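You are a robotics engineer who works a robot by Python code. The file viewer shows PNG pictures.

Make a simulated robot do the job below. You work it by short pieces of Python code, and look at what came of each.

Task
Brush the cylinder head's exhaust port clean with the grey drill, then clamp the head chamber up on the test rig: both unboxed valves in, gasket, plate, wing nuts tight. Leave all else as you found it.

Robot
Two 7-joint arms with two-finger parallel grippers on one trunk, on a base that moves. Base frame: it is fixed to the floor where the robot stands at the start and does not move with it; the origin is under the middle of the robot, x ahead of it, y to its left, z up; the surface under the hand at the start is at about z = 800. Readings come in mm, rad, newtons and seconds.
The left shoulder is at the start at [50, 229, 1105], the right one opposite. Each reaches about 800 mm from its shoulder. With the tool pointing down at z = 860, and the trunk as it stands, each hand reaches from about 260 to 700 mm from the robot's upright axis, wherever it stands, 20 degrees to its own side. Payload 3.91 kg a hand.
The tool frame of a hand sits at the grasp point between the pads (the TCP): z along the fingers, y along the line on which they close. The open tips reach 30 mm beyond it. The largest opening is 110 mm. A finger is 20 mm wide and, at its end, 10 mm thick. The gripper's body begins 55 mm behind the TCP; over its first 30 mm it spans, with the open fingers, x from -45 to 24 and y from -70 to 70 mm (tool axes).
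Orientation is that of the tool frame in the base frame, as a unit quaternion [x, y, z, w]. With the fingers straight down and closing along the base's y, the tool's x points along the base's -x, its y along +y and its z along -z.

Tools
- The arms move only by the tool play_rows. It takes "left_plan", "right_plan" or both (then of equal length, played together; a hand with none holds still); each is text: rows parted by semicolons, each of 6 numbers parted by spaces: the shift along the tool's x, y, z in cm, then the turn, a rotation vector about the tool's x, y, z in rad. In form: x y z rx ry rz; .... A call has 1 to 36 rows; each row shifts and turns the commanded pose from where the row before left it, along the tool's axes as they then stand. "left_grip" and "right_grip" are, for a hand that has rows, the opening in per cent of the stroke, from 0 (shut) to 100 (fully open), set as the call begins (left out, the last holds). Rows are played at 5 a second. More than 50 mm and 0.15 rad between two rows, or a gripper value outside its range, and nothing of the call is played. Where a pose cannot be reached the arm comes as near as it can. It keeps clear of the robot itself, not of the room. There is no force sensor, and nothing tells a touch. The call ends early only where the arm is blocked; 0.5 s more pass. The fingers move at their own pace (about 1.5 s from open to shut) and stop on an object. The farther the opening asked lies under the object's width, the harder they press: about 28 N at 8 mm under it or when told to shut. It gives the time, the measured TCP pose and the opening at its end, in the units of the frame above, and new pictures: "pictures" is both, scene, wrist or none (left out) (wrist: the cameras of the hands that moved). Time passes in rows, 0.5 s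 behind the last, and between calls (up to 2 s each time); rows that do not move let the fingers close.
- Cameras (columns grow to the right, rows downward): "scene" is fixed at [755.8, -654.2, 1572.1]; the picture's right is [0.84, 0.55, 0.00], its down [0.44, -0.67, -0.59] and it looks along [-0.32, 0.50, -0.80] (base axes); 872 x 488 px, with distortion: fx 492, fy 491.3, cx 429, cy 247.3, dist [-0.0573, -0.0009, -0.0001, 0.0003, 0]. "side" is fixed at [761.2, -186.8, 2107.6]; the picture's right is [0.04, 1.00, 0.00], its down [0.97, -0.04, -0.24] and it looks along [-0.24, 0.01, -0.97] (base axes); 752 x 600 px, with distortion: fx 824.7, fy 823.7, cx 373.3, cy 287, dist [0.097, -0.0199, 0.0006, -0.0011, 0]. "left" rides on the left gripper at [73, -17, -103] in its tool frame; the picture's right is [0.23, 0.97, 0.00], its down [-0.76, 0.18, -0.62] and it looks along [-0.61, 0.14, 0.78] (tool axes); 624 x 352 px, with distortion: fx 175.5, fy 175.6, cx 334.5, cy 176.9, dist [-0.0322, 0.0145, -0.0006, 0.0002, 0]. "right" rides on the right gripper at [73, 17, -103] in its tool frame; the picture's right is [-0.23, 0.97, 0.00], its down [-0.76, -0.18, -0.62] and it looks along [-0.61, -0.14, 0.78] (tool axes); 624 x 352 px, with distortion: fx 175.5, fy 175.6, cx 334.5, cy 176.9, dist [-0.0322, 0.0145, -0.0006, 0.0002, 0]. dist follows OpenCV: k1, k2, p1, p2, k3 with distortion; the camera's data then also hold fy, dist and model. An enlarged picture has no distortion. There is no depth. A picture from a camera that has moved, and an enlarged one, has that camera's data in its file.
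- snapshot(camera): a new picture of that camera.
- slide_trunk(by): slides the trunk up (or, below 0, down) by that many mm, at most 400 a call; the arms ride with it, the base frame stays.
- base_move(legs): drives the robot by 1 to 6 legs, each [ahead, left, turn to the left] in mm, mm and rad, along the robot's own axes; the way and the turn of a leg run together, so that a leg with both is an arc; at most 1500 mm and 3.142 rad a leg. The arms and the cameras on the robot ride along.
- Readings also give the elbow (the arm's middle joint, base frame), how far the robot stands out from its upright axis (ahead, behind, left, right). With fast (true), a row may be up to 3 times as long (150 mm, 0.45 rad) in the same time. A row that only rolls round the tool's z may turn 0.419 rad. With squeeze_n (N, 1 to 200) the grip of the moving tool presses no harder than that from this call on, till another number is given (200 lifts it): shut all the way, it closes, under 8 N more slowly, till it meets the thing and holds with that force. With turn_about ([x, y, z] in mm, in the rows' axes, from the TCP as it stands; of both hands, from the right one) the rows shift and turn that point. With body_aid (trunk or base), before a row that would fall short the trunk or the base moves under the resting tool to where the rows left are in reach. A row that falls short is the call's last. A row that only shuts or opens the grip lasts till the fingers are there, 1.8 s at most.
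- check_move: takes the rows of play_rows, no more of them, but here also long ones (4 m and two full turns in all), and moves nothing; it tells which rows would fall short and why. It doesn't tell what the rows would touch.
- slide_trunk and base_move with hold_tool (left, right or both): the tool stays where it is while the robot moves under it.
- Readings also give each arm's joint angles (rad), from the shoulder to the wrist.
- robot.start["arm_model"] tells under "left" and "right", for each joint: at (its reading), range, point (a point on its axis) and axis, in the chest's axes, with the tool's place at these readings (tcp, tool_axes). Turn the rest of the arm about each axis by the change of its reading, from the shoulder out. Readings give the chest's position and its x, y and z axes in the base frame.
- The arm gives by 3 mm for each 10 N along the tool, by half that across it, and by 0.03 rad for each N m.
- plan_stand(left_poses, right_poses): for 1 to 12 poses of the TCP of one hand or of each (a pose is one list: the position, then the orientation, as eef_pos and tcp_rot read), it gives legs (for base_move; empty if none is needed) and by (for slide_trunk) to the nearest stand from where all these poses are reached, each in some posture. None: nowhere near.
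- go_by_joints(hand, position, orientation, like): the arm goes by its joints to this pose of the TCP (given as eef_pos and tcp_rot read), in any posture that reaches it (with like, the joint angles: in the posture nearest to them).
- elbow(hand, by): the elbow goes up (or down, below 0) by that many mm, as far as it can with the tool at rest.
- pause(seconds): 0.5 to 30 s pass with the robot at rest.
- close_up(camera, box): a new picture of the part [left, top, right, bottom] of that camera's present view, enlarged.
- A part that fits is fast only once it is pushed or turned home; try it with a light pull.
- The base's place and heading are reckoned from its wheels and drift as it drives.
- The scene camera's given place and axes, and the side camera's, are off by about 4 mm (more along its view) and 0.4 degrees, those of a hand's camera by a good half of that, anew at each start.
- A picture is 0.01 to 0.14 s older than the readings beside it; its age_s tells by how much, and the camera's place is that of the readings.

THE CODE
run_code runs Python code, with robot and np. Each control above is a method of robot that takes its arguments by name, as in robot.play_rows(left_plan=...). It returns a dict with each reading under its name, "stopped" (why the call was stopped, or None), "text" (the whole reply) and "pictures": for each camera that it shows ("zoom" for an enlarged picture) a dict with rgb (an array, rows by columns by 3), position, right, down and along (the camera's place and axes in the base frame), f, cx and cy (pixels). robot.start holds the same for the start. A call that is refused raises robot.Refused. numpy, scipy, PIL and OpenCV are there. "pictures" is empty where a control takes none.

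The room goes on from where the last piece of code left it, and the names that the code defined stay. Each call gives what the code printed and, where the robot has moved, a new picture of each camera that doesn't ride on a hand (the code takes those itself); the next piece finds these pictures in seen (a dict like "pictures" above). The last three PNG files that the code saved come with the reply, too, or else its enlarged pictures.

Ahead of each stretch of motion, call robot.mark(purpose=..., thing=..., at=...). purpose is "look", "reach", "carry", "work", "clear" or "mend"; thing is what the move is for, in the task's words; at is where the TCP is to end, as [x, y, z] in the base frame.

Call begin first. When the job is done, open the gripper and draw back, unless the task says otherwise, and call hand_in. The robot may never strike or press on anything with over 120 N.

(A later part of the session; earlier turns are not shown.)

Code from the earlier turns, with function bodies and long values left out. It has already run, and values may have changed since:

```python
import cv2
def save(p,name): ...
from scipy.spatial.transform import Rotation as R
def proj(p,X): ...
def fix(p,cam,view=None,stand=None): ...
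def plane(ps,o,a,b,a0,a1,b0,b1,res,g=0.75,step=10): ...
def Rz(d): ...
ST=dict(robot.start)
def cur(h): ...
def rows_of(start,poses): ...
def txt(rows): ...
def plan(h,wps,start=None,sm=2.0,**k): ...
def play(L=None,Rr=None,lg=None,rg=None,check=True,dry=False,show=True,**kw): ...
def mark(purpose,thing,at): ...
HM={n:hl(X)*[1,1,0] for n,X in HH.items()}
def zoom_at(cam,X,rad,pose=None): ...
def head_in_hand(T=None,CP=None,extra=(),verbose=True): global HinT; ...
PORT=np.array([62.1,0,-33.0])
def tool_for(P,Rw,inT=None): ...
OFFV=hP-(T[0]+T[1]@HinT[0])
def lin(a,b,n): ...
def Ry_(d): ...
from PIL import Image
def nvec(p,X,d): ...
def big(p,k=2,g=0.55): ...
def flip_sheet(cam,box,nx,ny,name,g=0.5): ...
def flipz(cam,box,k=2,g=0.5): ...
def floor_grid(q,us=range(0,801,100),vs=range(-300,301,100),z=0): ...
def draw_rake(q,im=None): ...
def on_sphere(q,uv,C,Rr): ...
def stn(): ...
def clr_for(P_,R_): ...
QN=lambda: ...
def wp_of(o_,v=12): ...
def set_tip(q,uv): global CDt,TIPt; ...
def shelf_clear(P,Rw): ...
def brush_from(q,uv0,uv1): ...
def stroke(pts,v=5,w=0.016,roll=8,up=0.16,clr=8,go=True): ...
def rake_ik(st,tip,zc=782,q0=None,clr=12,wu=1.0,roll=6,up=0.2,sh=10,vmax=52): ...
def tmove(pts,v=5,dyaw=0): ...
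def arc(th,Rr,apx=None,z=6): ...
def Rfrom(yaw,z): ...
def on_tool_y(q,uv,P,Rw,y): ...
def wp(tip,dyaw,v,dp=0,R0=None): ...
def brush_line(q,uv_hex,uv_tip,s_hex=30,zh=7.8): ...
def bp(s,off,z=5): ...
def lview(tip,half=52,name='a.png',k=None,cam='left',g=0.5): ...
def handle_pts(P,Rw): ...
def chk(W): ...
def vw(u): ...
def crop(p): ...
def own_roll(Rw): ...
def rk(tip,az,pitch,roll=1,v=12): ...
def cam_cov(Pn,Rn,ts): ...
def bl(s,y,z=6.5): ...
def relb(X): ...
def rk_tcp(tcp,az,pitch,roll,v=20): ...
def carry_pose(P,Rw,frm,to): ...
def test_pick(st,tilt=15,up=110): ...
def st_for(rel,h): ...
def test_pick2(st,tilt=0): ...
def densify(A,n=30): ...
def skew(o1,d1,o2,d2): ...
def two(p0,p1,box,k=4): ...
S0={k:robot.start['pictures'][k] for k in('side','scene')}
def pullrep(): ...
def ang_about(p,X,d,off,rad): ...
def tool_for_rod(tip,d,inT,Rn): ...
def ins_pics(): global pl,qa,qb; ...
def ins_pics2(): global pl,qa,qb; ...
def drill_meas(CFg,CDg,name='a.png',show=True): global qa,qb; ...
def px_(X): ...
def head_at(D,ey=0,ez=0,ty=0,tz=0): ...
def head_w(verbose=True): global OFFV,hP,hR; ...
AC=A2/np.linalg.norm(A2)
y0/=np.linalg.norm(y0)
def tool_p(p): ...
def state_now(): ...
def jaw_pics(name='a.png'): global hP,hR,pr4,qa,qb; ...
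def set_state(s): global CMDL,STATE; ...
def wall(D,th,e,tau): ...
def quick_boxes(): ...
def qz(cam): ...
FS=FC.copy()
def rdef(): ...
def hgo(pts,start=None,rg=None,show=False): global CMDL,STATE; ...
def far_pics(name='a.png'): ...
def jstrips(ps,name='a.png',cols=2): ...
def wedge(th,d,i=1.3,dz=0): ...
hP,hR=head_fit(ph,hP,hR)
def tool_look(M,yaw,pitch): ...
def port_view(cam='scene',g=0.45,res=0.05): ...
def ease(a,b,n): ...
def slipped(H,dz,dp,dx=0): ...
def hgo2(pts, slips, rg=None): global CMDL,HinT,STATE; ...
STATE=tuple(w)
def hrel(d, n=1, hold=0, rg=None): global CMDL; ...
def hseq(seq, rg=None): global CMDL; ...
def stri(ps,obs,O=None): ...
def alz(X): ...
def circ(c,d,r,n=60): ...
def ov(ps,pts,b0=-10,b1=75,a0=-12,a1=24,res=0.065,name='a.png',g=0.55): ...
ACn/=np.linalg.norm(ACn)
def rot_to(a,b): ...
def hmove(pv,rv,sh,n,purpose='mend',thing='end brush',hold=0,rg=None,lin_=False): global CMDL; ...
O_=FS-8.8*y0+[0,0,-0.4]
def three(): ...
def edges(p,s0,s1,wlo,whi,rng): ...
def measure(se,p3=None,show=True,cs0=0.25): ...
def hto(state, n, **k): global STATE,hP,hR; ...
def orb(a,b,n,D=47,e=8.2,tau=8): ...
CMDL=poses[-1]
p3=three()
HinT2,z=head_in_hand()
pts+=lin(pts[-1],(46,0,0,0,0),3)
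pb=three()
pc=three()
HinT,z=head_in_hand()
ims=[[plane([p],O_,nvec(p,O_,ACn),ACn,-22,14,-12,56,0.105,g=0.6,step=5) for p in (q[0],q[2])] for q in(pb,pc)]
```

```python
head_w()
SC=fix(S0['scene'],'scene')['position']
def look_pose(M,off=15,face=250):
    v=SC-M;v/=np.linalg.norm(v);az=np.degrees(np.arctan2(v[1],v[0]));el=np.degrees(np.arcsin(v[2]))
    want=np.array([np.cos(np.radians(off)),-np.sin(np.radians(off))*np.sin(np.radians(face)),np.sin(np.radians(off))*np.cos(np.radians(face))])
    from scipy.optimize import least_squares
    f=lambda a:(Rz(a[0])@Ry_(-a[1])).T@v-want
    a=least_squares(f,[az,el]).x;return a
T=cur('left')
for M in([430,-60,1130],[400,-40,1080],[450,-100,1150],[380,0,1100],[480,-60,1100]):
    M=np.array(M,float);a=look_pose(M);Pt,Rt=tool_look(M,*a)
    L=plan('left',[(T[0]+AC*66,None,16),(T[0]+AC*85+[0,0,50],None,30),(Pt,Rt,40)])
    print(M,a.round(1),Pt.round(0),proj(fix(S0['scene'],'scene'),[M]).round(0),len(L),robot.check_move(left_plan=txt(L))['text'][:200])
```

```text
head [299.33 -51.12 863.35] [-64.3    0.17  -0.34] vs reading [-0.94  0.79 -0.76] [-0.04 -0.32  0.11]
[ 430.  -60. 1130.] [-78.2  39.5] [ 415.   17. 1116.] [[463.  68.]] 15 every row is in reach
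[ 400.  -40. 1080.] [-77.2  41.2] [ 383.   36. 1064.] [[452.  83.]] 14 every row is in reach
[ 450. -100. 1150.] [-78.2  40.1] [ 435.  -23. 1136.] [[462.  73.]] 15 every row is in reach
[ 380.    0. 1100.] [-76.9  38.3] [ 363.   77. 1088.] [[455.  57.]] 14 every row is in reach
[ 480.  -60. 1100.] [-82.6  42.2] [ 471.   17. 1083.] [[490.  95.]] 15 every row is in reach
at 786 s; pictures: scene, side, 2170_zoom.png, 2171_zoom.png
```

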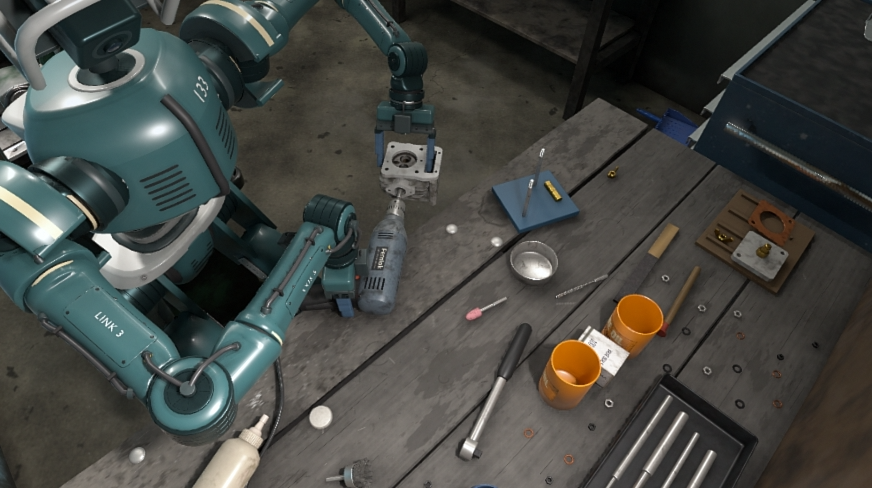

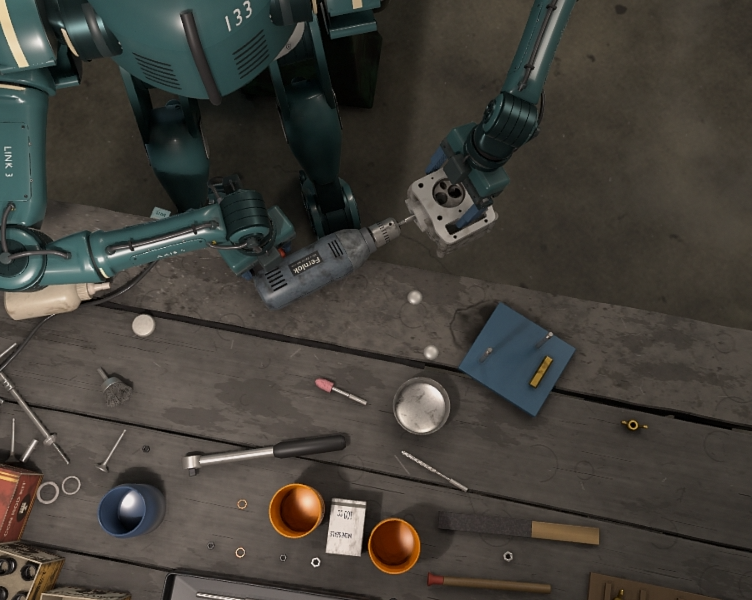

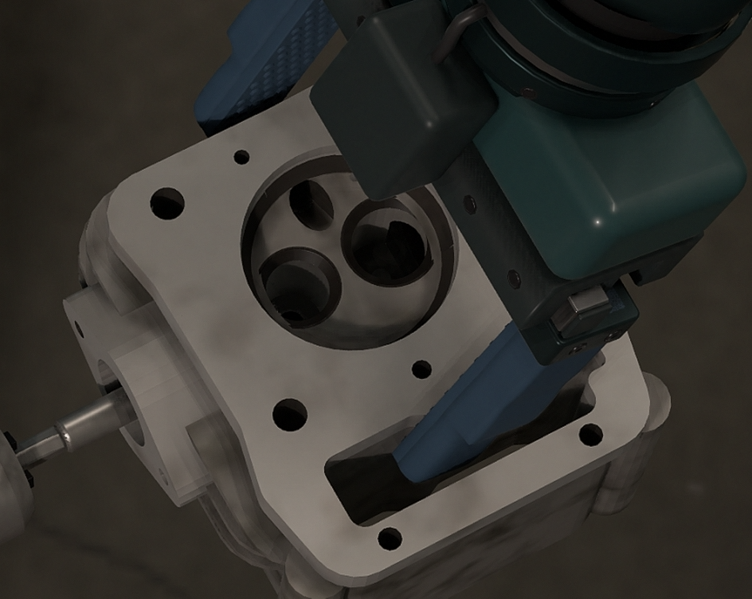

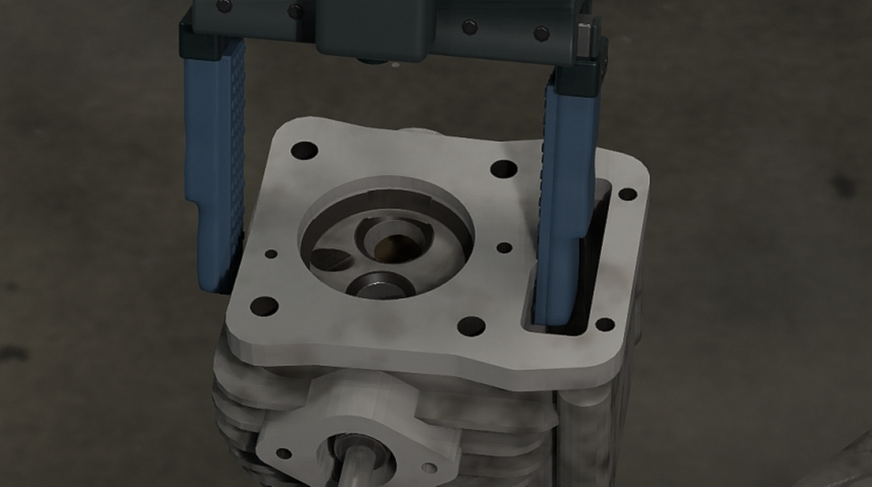

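```python
M=np.array([430,-60,1130.]);a=look_pose(M);Pt,Rt=tool_look(M,*a)
L=plan('left',[(T[0]+AC*66,None,14),(T[0]+AC*85+[0,0,50],None,25),(Pt,Rt,34)],w=0.09)
mark('look','exhaust port',Pt)
r=play(L,check=False)
HinT,z=head_in_hand()
head_w()
im=port_view('scene');Image.fromarray(im).save('a.png')
ps=far_pics('b.png')
```

```text
t 790.0 stopped: None
  left [ 414.88   18.41 1117.  ] yaw -78.0 z [ 18.43 -86.23 -47.17] w 92.1 q [ 1.61  1.33 -1.31  1.37  2.6  -1.65 -1.27]
  right [ 384.78 -350.96  836.3 ] yaw 34.7 z [   0.19    0.06 -100.  ] w 65.3 q [ 1.33  0.26 -1.61  1.9   1.32 -1.55  1.2 ]
in-hand change [-0.03  0.    0.18] [-0.07  0.09 -0.02] 7
head [ 416.55    7.61 1115.56] [-78.03  -7.73  35.16] vs reading [-0.63 -0.08 -1.62] [ 0.04 -0.13  0.16]
scene off axis 15 sees wall theta 252
at 790 s; pictures: scene, side, a.png, b.png
```

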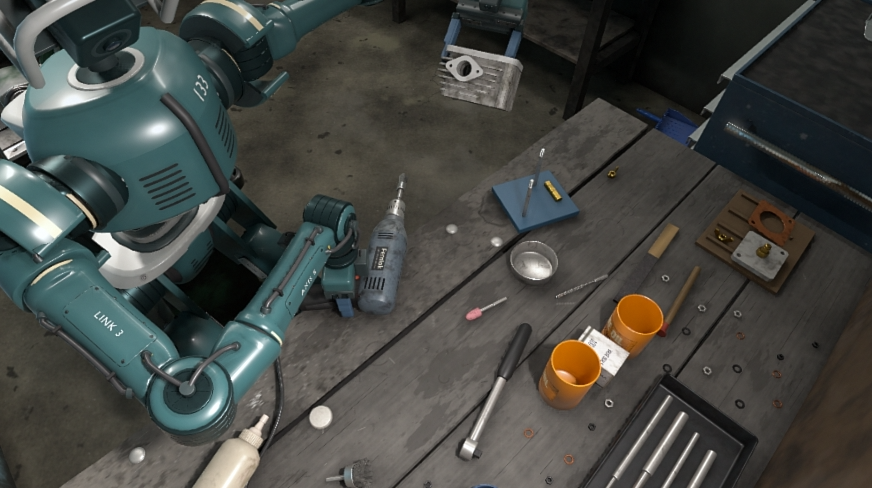

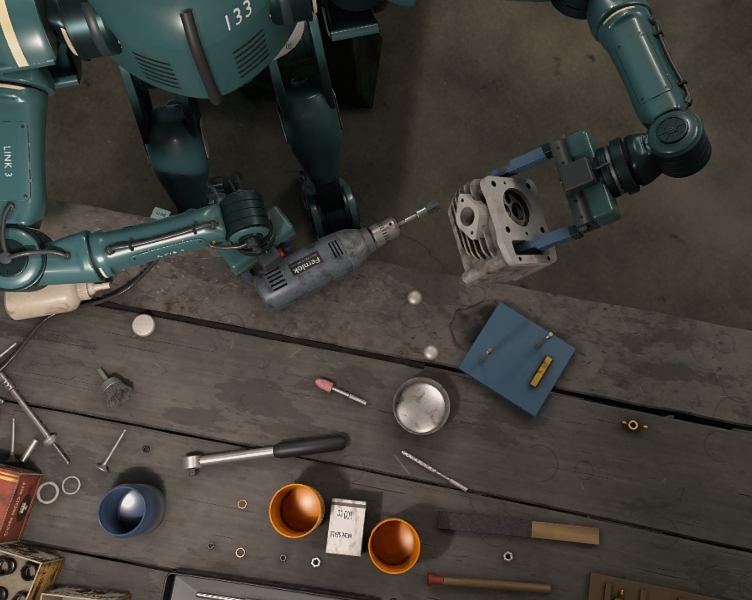

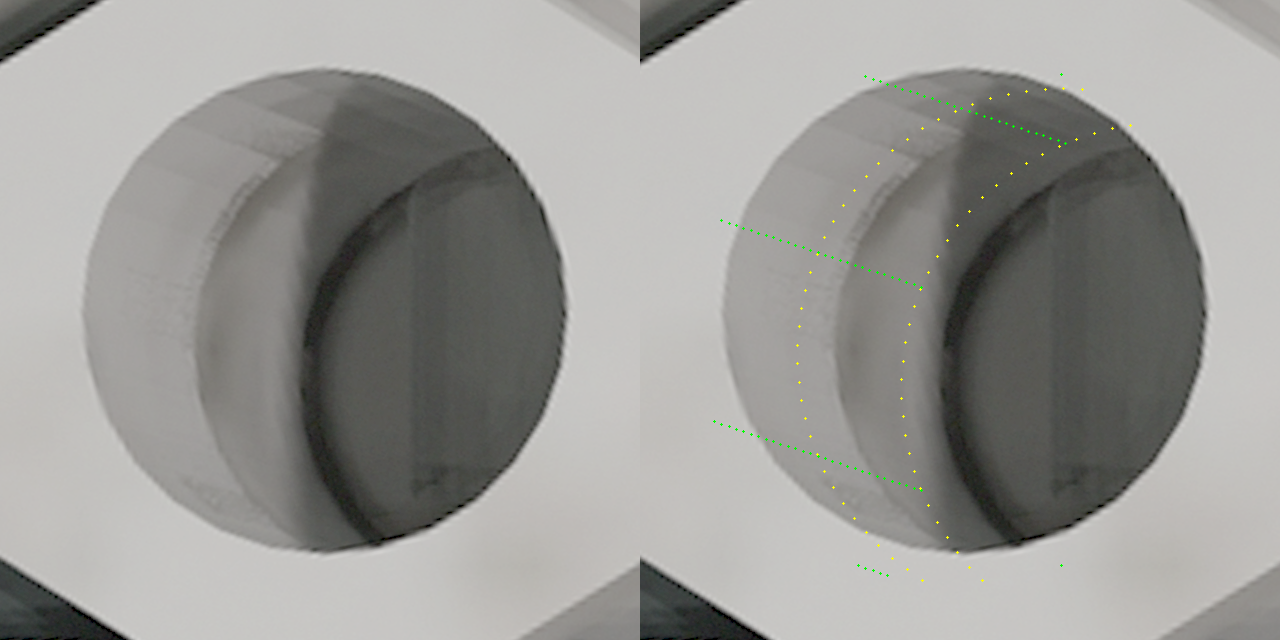

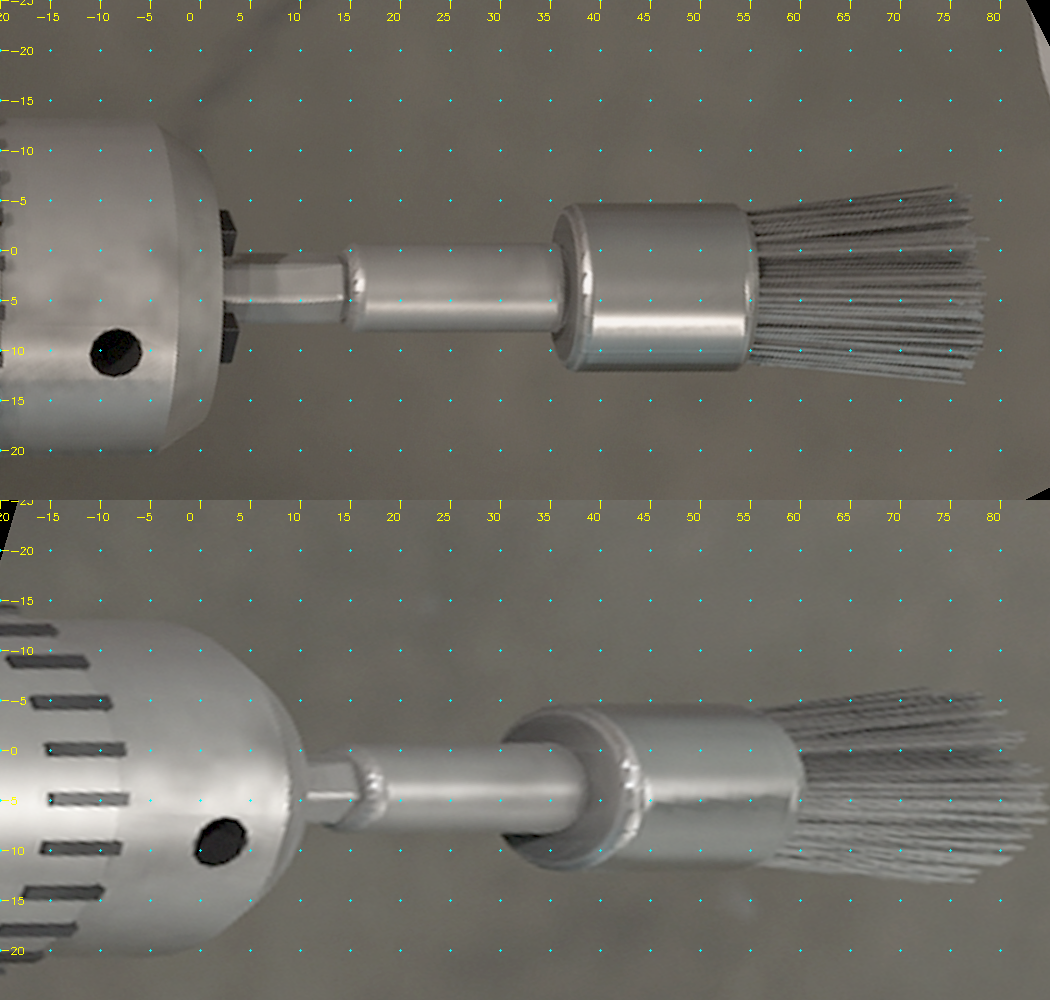

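```python
M=np.array([475,-40,1110.]);a=look_pose(M,14,130);print(a);Pt,Rt=tool_look(M,*a)
L=plan('left',[(Pt,Rt,30)],w=0.1)
mark('look','exhaust port',Pt)
r=play(L)
HinT,z=head_in_hand()
head_w()
im=port_view('scene');Image.fromarray(im).save('a.png')
```

```text
[-52.51  44.13]
t 791.9 stopped: None
  left [ 427.15   21.05 1089.2 ] yaw -52.5 z [ 55.87 -73.37 -38.67] w 92.1 q [ 1.5   1.57 -1.33  1.68  2.61 -1.11 -1.14]
  right [ 384.68 -350.97  836.3 ] yaw 34.6 z [  -0.06    0.19 -100.  ] w 65.2 q [ 1.33  0.26 -1.61  1.9   1.32 -1.55  1.2 ]
in-hand change [ 0.04 -0.01  0.1 ] [0.06 0.54 0.02] 7
head [ 433.29   13.17 1089.31] [-52.21 -24.    31.77] vs reading [-0.56  0.82 -1.02] [-0.09 -0.26  0.05]
scene off axis 14 sees wall theta 129
at 792 s; pictures: scene, side, a.png
```

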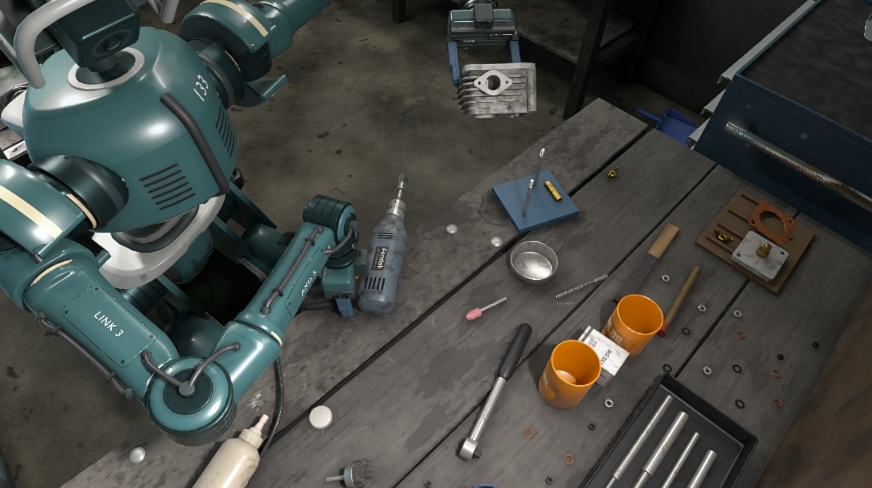

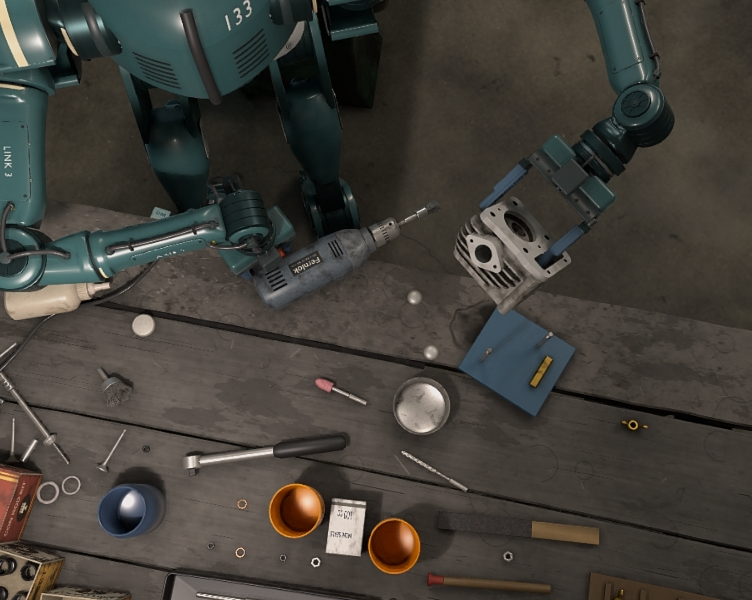

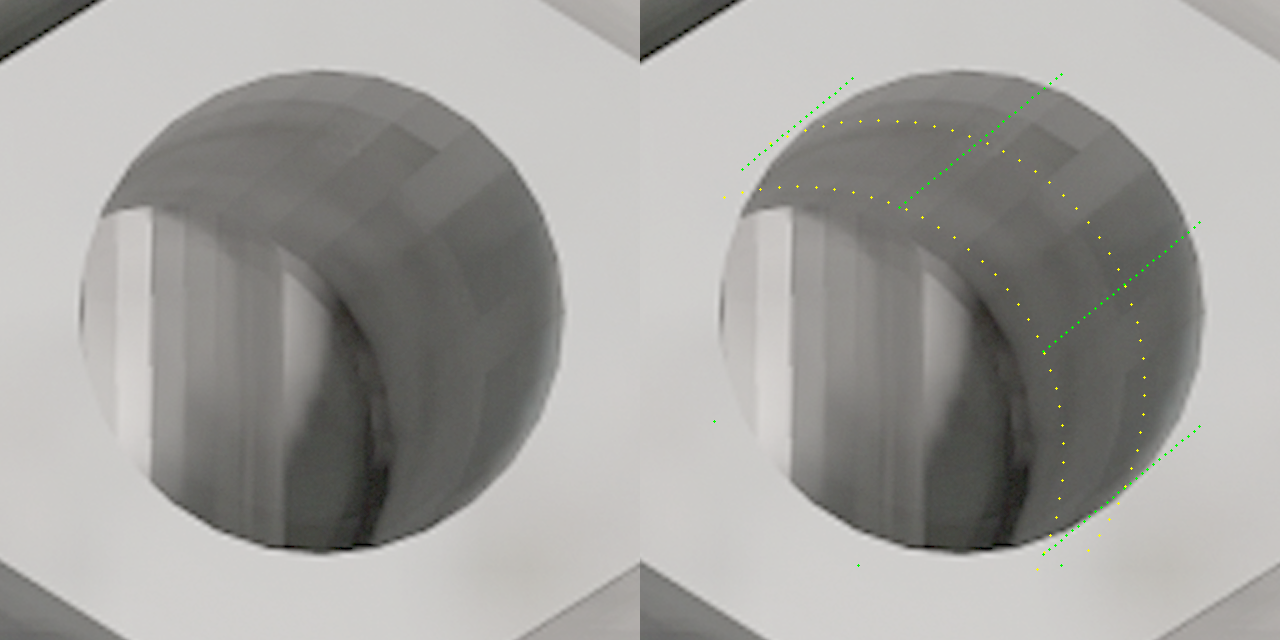

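```python
print(HM)
ST1=np.array([563.3,-13.1,916]);ST2=np.array([544.1,76.9,916])
ims=[]
for X in(ST1,ST2):
    for cam in('side','scene'):
        p=zoom_at(cam,X,30);v=X-p['position'];v/=np.linalg.norm(v);a=np.cross([0,0,1.],v);a/=np.linalg.norm(a);b=np.cross(a,v)
        ims.append(plane([p],X,b,-a,-12,28,-14,14,0.07,g=0.6,step=5))
Image.fromarray(np.vstack([np.hstack(ims[:2]),np.hstack(ims[2:])])).save('a.png')
p=zoom_at('scene',[560,35,850],110);save(big(p,1.5,0.7),'b.png')
```

```text
{'h1': array([-33.9 , -30.91,   0.  ]), 'h2': array([-33.9 ,  30.91,   0.  ]), 'h3': array([33.9 , 30.91,  0.  ]), 'h4': array([ 33.9 , -30.91,   0.  ]), 's1': array([-27.92,  69.8 ,   0.  ]), 's2': array([27.92, 69.8 ,  0.  ]), 's3': array([ 0. , 35.9,  0. ]), 's4': array([ 11.97, -32.91,   0.  ])}
at 792 s; pictures: a.png, b.png
```

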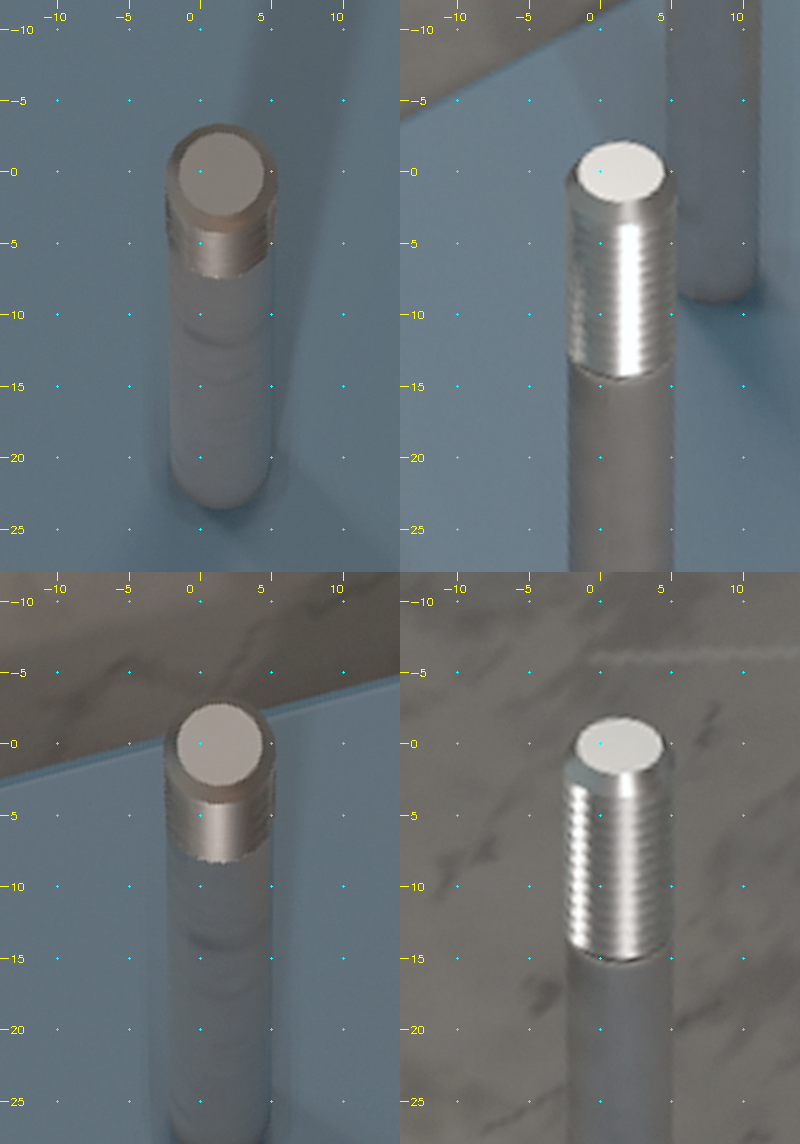

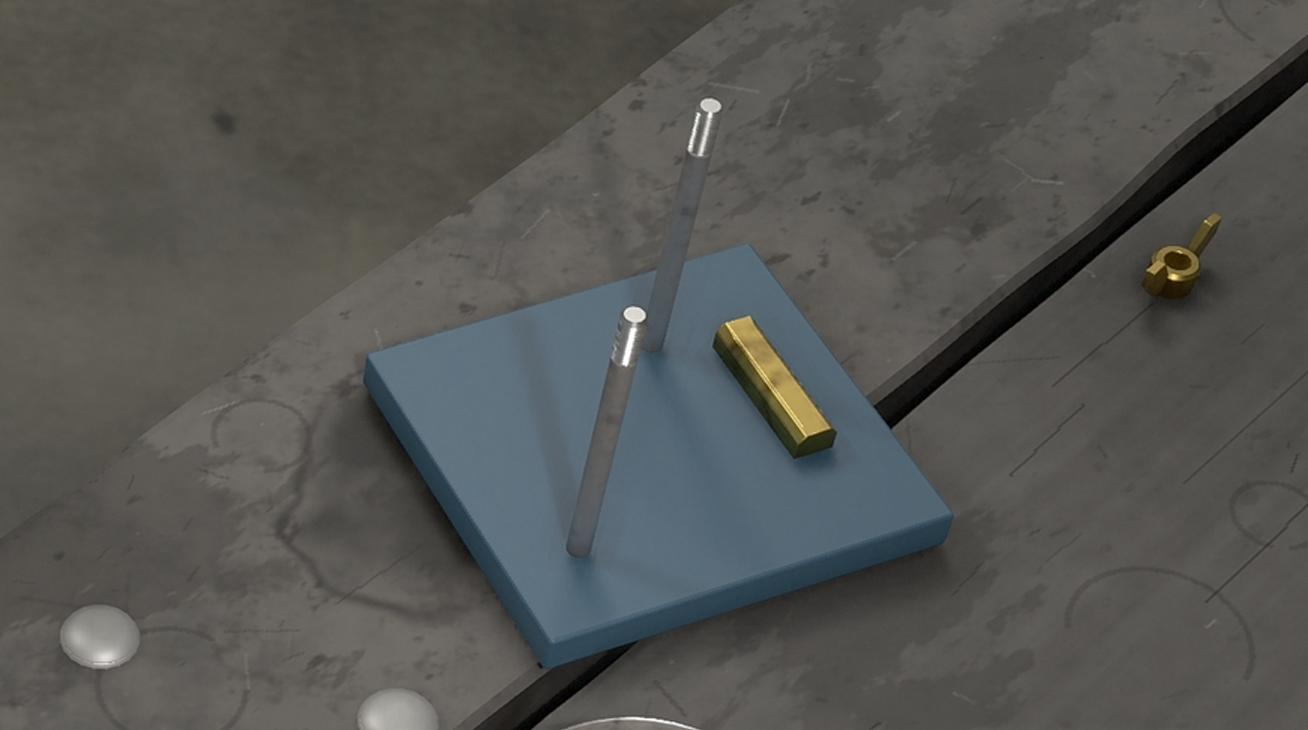

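```python
def tri_off(X,obs):
    A=np.zeros((3,3));B=np.zeros(3);Ms=[]
    for cam,(oa,ob) in obs.items():
        c=fix(S0[cam],cam)['position'];v=X-c;v/=np.linalg.norm(v);a=np.cross([0,0,1.],v);a/=np.linalg.norm(a);b=np.cross(a,v)
        Y=X-a*oa+b*ob;d=(Y-c)/np.linalg.norm(Y-c);M=np.eye(3)-np.outer(d,d);A+=M;B+=M@Y;Ms.append((M,Y))
    x=np.linalg.solve(A,B);print(x.round(2),[round(float(np.linalg.norm(M@(x-Y))),2) for M,Y in Ms]);return x
def spot(Xs,cams=('side','scene'),r=10,res=0.06,name='a.png',g=0.6):
    rows=[]
    for X in Xs:
        X=np.array(X,float);ims=[]
        for cam in cams:
            p=zoom_at(cam,X,max(30,r*1.5));v=X-p['position'];v/=np.linalg.norm(v);a=np.cross([0,0,1.],v);a/=np.linalg.norm(a);b=np.cross(a,v)
            ims.append(plane([p],X,b,-a,-r,r,-r,r,res,g=g,step=5))
        rows.append(np.hstack(ims))
    Image.fromarray(np.vstack(rows)).save(name)
S1=tri_off(ST1,dict(side=(1.5,0.2),scene=(1.5,0.0)));S2=tri_off(ST2,dict(side=(1.4,0.1),scene=(1.35,0.15)))
print(np.linalg.norm(S2-S1),np.linalg.norm(HM['h2']-HM['h4']))
RC=(S1+S2)/2;dv=S2-S1;hv=HM['h2']-HM['h4'];RYAW=np.degrees(np.arctan2(dv[1],dv[0])-np.arctan2(hv[1],hv[0]));print(RC,RYAW)
spot([S1,S2,S1-[0,0,103],S2-[0,0,103]],r=9,res=0.07)
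# key and tunnel overlay
p=zoom_at('side',[570,50,815],75);q=big(p,1.5,0.7);im=q['rgb'].copy()
for X in [(x,y) for x in(-30,30) for y in(45,65)]+[(-49.5,-41.5),(49.5,-41.5),(49.5,76),(-49.5,76),(62,0)]:
    uv=proj(q,np.array([RC[0],RC[1],813])+Rz(RYAW)@[X[0],X[1],0])[0];cv2.circle(im,(int(uv[0]),int(uv[1])),3,(255,0,0),-1)
Image.fromarray(im).save('b.png')
Pt,Rt=tool_for(np.array([RC[0],RC[1],916+78+10])-OFFV,Rz(RYAW));print(Pt,Rt[:,2])
L=plan('left',[(Pt+[0,0,25],Rt,30),(Pt,Rt,10)],w=0.1)
for dz in(0,-50,-115):
    print(robot.check_move(left_plan=txt(plan('left',[(Pt+[0,0,25],Rt,30),(Pt+[0,0,dz],Rt,30)],w=0.1)))['text'][:200])
```

```text
[564.44 -12.   915.32] [0.1, 0.1]
[545.17  77.87 915.27] [0.05, 0.05]
91.91457285203403 91.76393434522309
[554.8   32.94 915.29] -35.54439366645065
[ 548.26   37.16 1011.81] [ 0.32 -0.23 -0.92]
every row is in reach
every row is in reach
every row is in reach
at 792 s; pictures: scene, side, a.png, b.png
```

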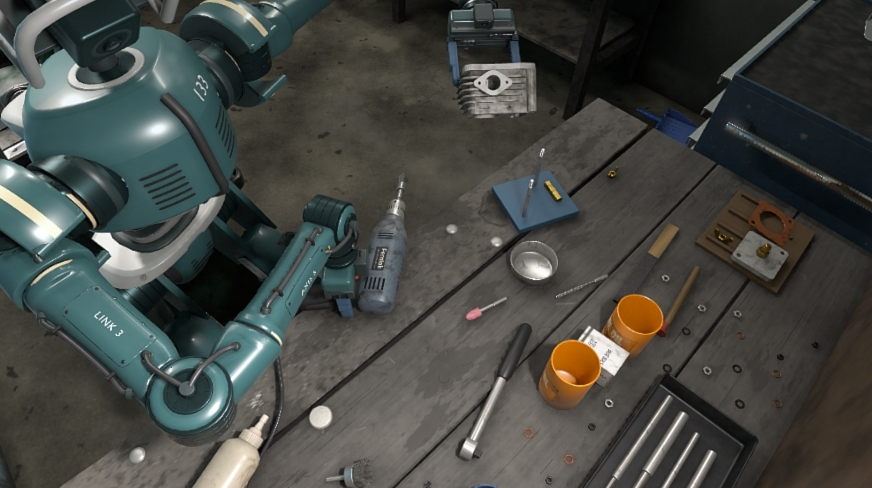

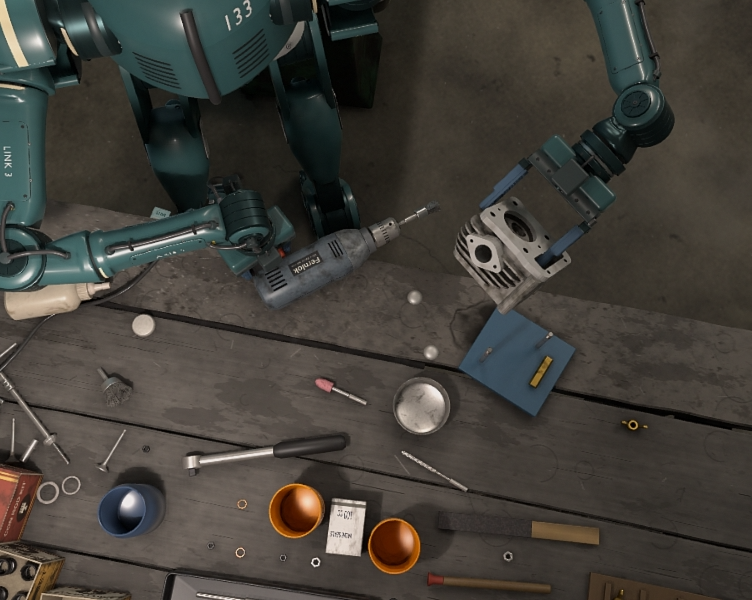

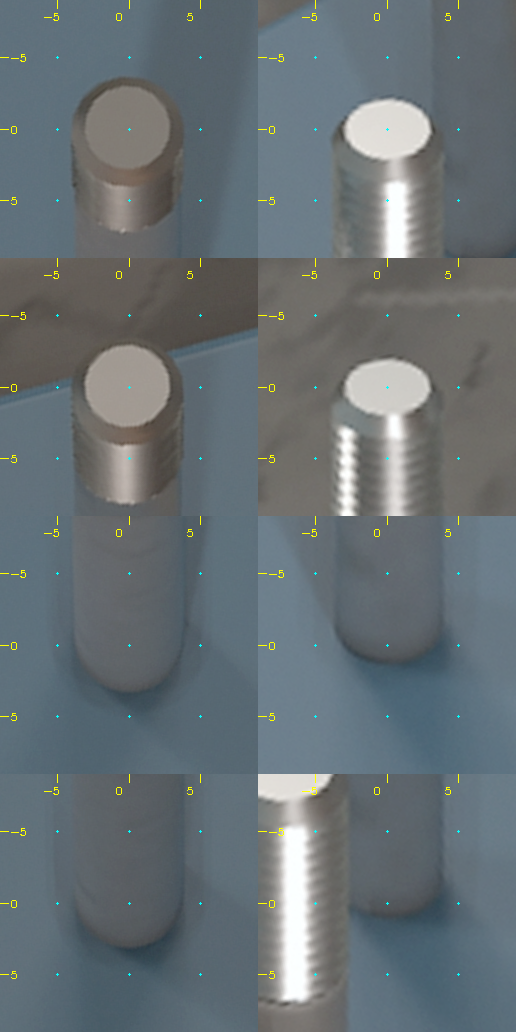

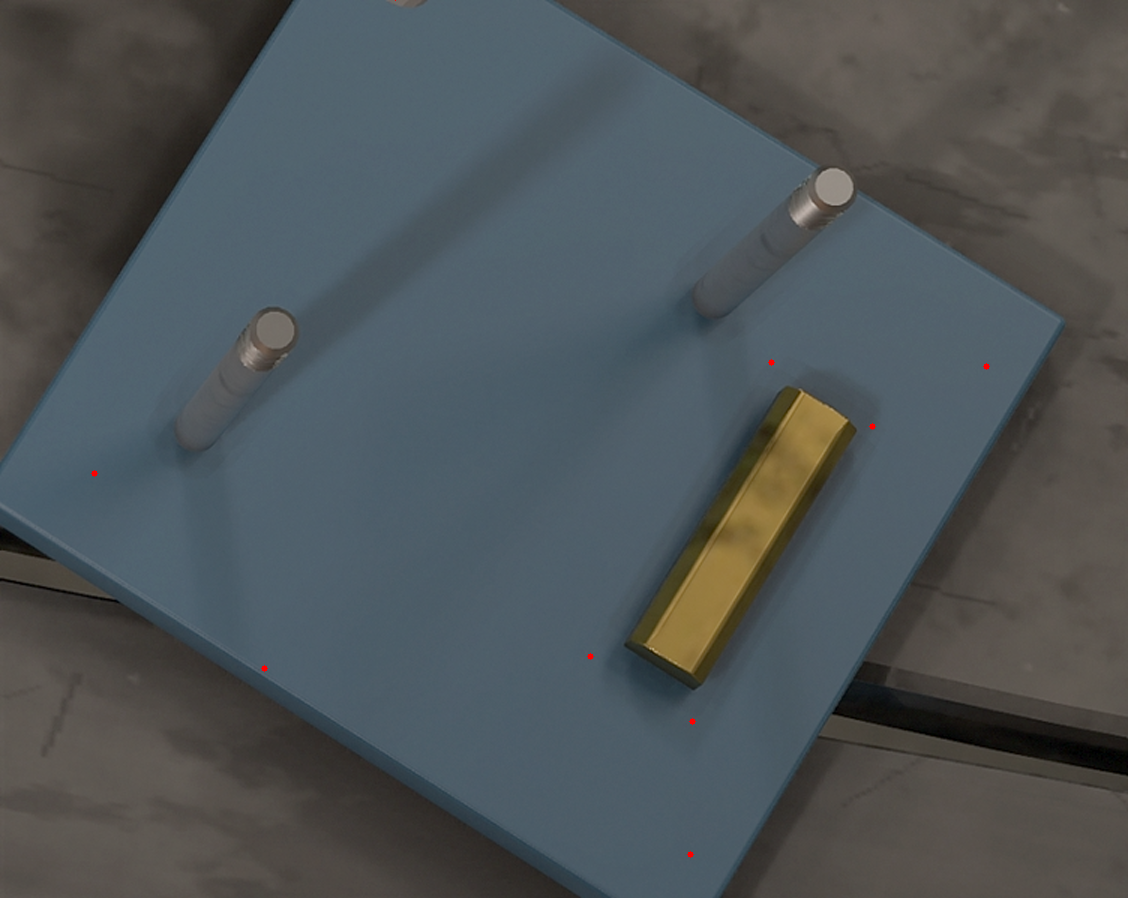

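```python
Pt,Rt=tool_for(np.array([RC[0],RC[1],915.3+77.9+9])-OFFV,Rz(RYAW))
T=cur('left')
L=plan('left',[(Pt+[-8,0,35],Rt,28),(Pt,Rt,12)],w=0.1)
mark('carry','cylinder head',Pt-[0,0,110])
r=play(L,check=False);CMDL=(Pt,Rt)
def rigerr():
    head_w()
    o=[]
    for n,S in(('h4',S1),('h2',S2)):
        b=hP+hR@(HM[n]-[0,0,77.9]);t=hP+hR@HM[n];o.append(b-S);print(n,'bottom',(b-S).round(2),'top',(t-S).round(2))
    return np.array(o)
HinT,z=head_in_hand()
o=rigerr()
p=zoom_at('scene',[555,33,950],85);save(big(p,1.5,0.6),'a.png')
```

```text
t 795.0 stopped: None
  left [ 548.76   38.17 1011.4 ] yaw -35.6 z [ 33.06 -22.73 -91.6 ] w 92.1 q [ 1.75  1.02 -1.56  1.29  1.81 -1.38 -0.51]
  right [ 384.68 -351.07  836.1 ] yaw 34.6 z [  -0.06    0.19 -100.  ] w 65.2 q [ 1.35  0.27 -1.59  1.91  1.34 -1.56  1.21]
in-hand change [-0.01 -0.02  0.03] [0.   0.03 0.01] 7
head [ 554.72   32.84 1004.59] [-35.5   -0.56  -0.14] vs reading [-1.2  -0.28 -0.03] [-0.07 -0.22  0.09]
h4 bottom [ 0.7   0.17 11.37] top [-0.07 -0.02 89.26]
h2 bottom [ 0.66  0.01 11.44] top [-0.1  -0.18 89.34]
at 795 s; pictures: scene, side, a.png
```

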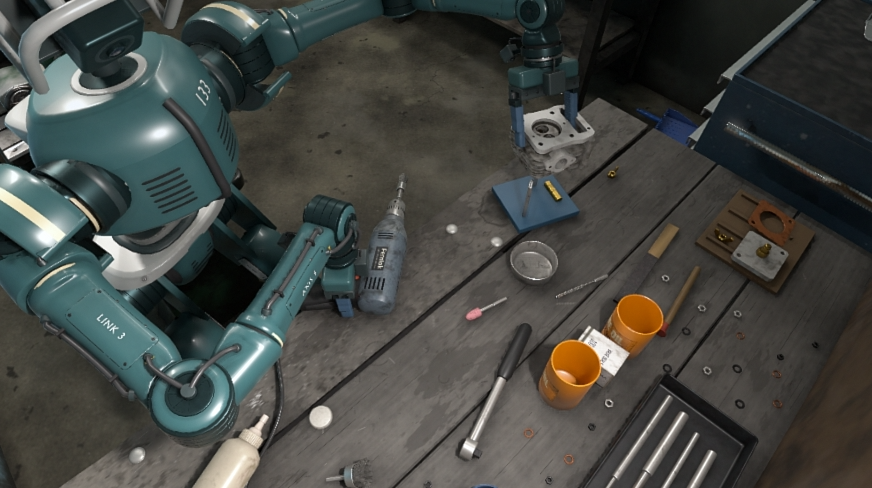

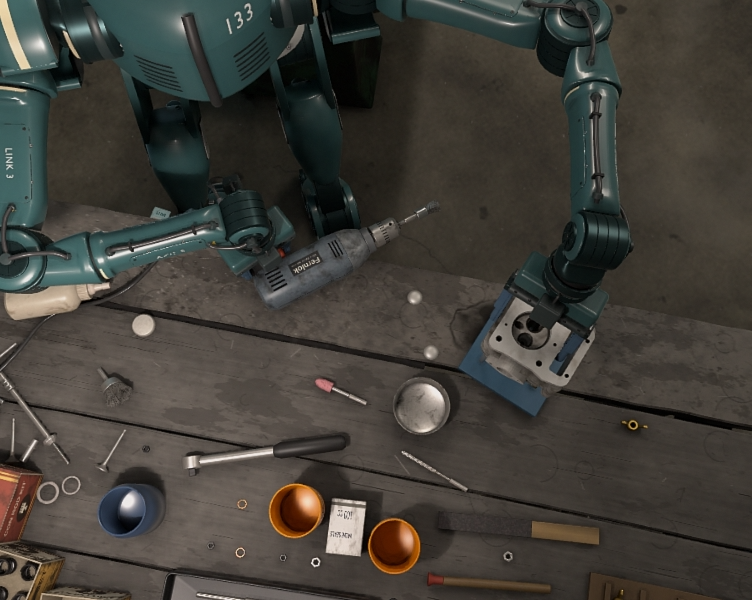

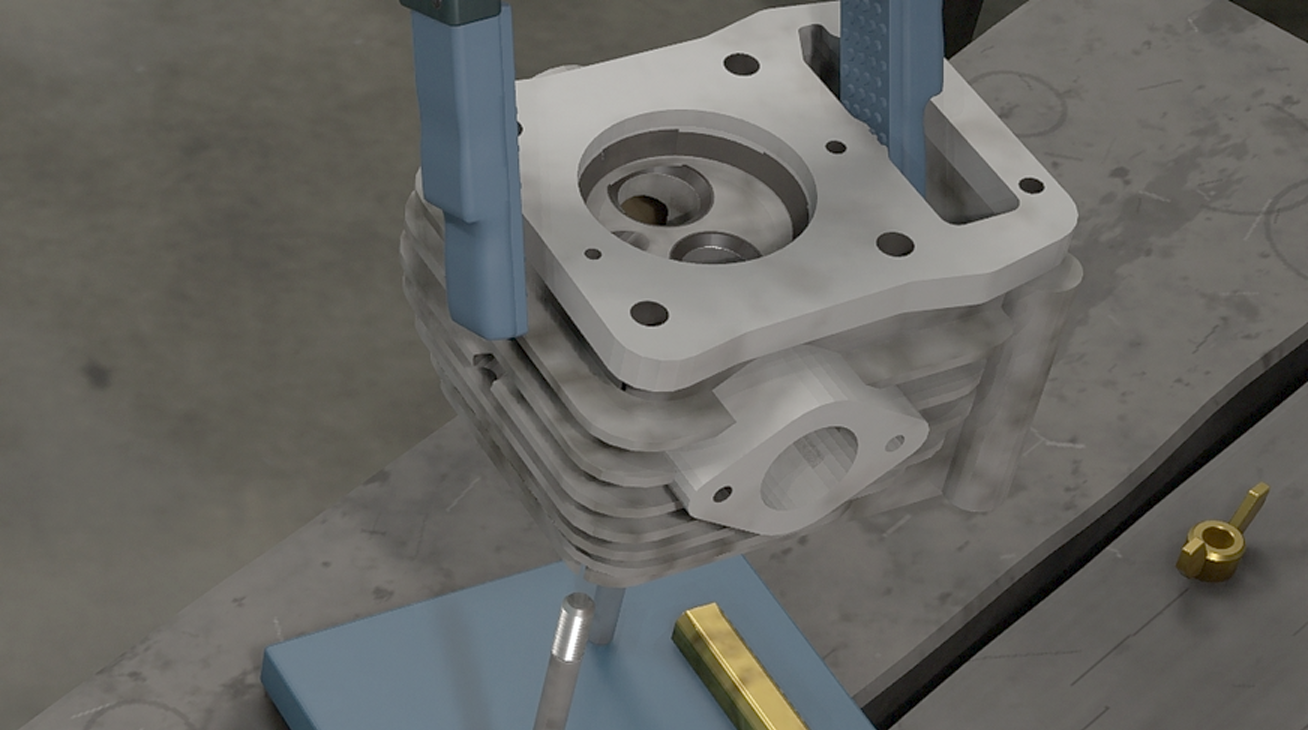

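```python
rv=R.from_matrix(Rz(RYAW)@hR.T).as_rotvec()
P,Rw=CMDL;Q=R.from_rotvec(rv).as_matrix();P1=hP+Q@(P-hP)+np.r_[RC[:2]-hP[:2],0];R1=Q@Rw
poses=[(P1-[0,0,dz],R1) for dz in(4,8,11,14,17.5)]
L=rows_of(CMDL,poses);mark('carry','cylinder head',P1-[0,0,113]);r=play(L,check=False);CMDL=poses[-1]
print('cur-cmd',cur('left')[0]-CMDL[0])
HinT,z=head_in_hand()
o=rigerr()
p=zoom_at('scene',[555,33,935],85);save(big(p,1.5,0.6),'a.png')
```

```text
t 796.8 stopped: None
  left [549.47  37.28 994.9 ] yaw -35.6 z [ 32.11 -22.64 -91.96] w 92.1 q [ 1.71  1.02 -1.56  1.3   1.8  -1.36 -0.51]
  right [ 384.68 -351.07  836.1 ] yaw 34.6 z [  -0.06    0.19 -100.  ] w 65.2 q [ 1.35  0.26 -1.59  1.91  1.34 -1.56  1.21]
cur-cmd [1.07 0.   2.34]
in-hand change [ 0. -0. -0.] [ 0.01  0.   -0.  ] 7
head [554.76  33.06 986.99] [-35.56   0.04  -0.31] vs reading [-1.79  0.82 -1.05] [ 0.04 -0.21  0.05]
h4 bottom [-0.13  0.61 -6.47] top [-0.08  0.19 71.43]
h2 bottom [-0.08  0.46 -5.93] top [-0.02  0.05 71.97]
at 797 s; pictures: scene, side, a.png
```

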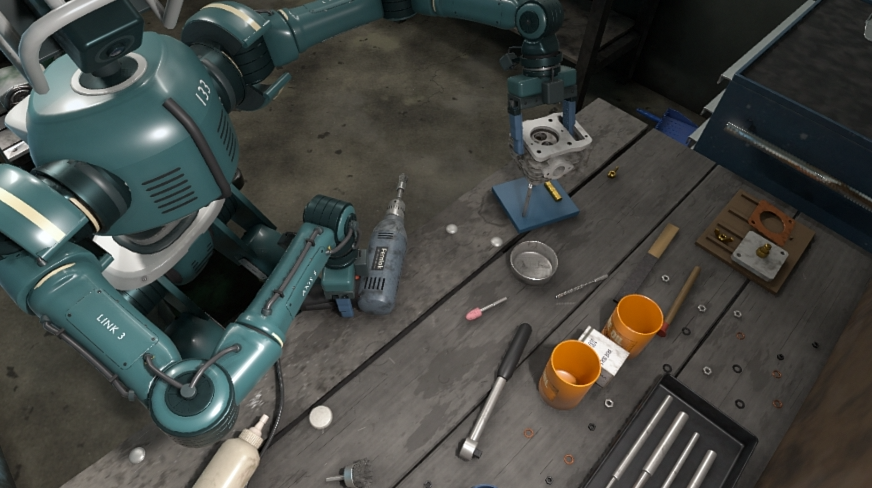

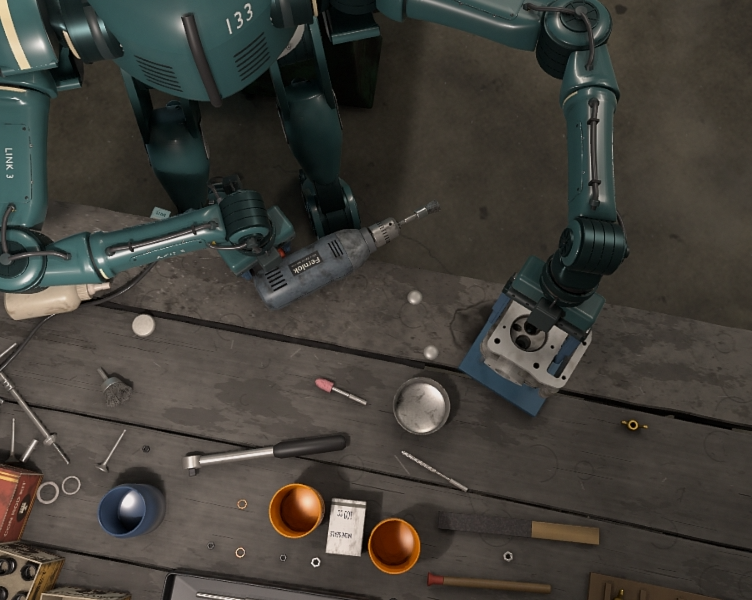

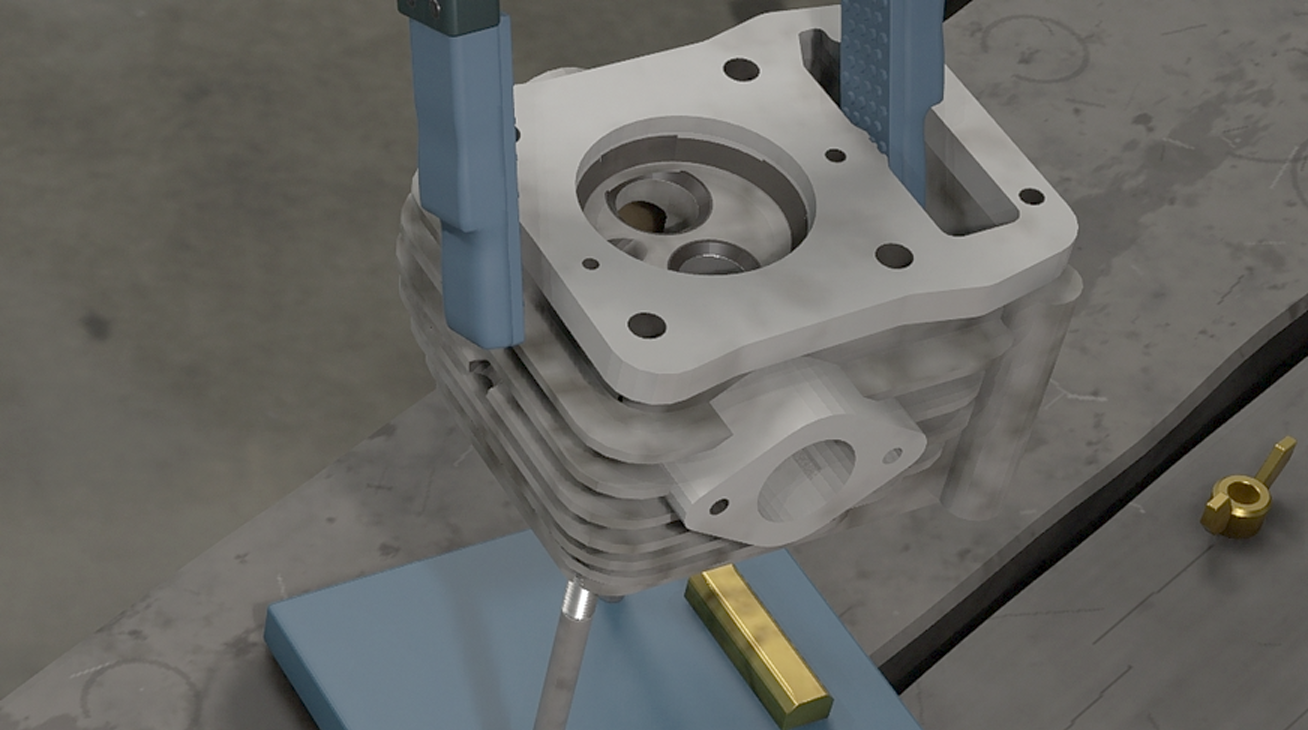

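```python
def ldown(dz,n,h='left',thing='cylinder head',purpose='carry',dxy=(0,0)):
    global CMDL
    poses=[(CMDL[0]+np.array([dxy[0],dxy[1],-dz])*k/n,CMDL[1]) for k in range(1,n+1)]
    L=rows_of(CMDL,poses);mark(purpose,thing,poses[-1][0]);r=play(L,check=False,show=False);CMDL=poses[-1];print('t',r['clock'],r['stopped'],'cur-cmd',cur('left')[0]-CMDL[0])
ldown(42,6)
H2,z=head_in_hand()
if np.linalg.norm(H2[0]-HinT[0])<1.5 and (cur('left')[0]-CMDL[0])[2]<5:
    HinT=H2;ldown(46,6)
    HinT,z=head_in_hand()
o=rigerr()
p=zoom_at('scene',[555,33,865],85);save(big(p,1.5,0.6),'a.png')
```

```text
t 798.4 None cur-cmd [ 2.18 -1.09  1.74]
in-hand change [-0.01 -0.    0.01] [-0.02 -0.   -0.01] 7
t 800.6 None cur-cmd [-0.03  0.09  1.74]
in-hand change [0.01 0.   0.  ] [ 0.   -0.02 -0.  ] 5
head [554.87  33.14 900.11] [-35.52  -0.    -0.31] vs reading [-0.56  0.82  0.69] [ 0.15 -0.38 -0.  ]
h4 bottom [  0.07   0.7  -93.34] top [  0.07   0.28 -15.44]
h2 bottom [  0.07   0.54 -92.81] top [  0.07   0.12 -14.91]
at 801 s; pictures: scene, side, a.png
```

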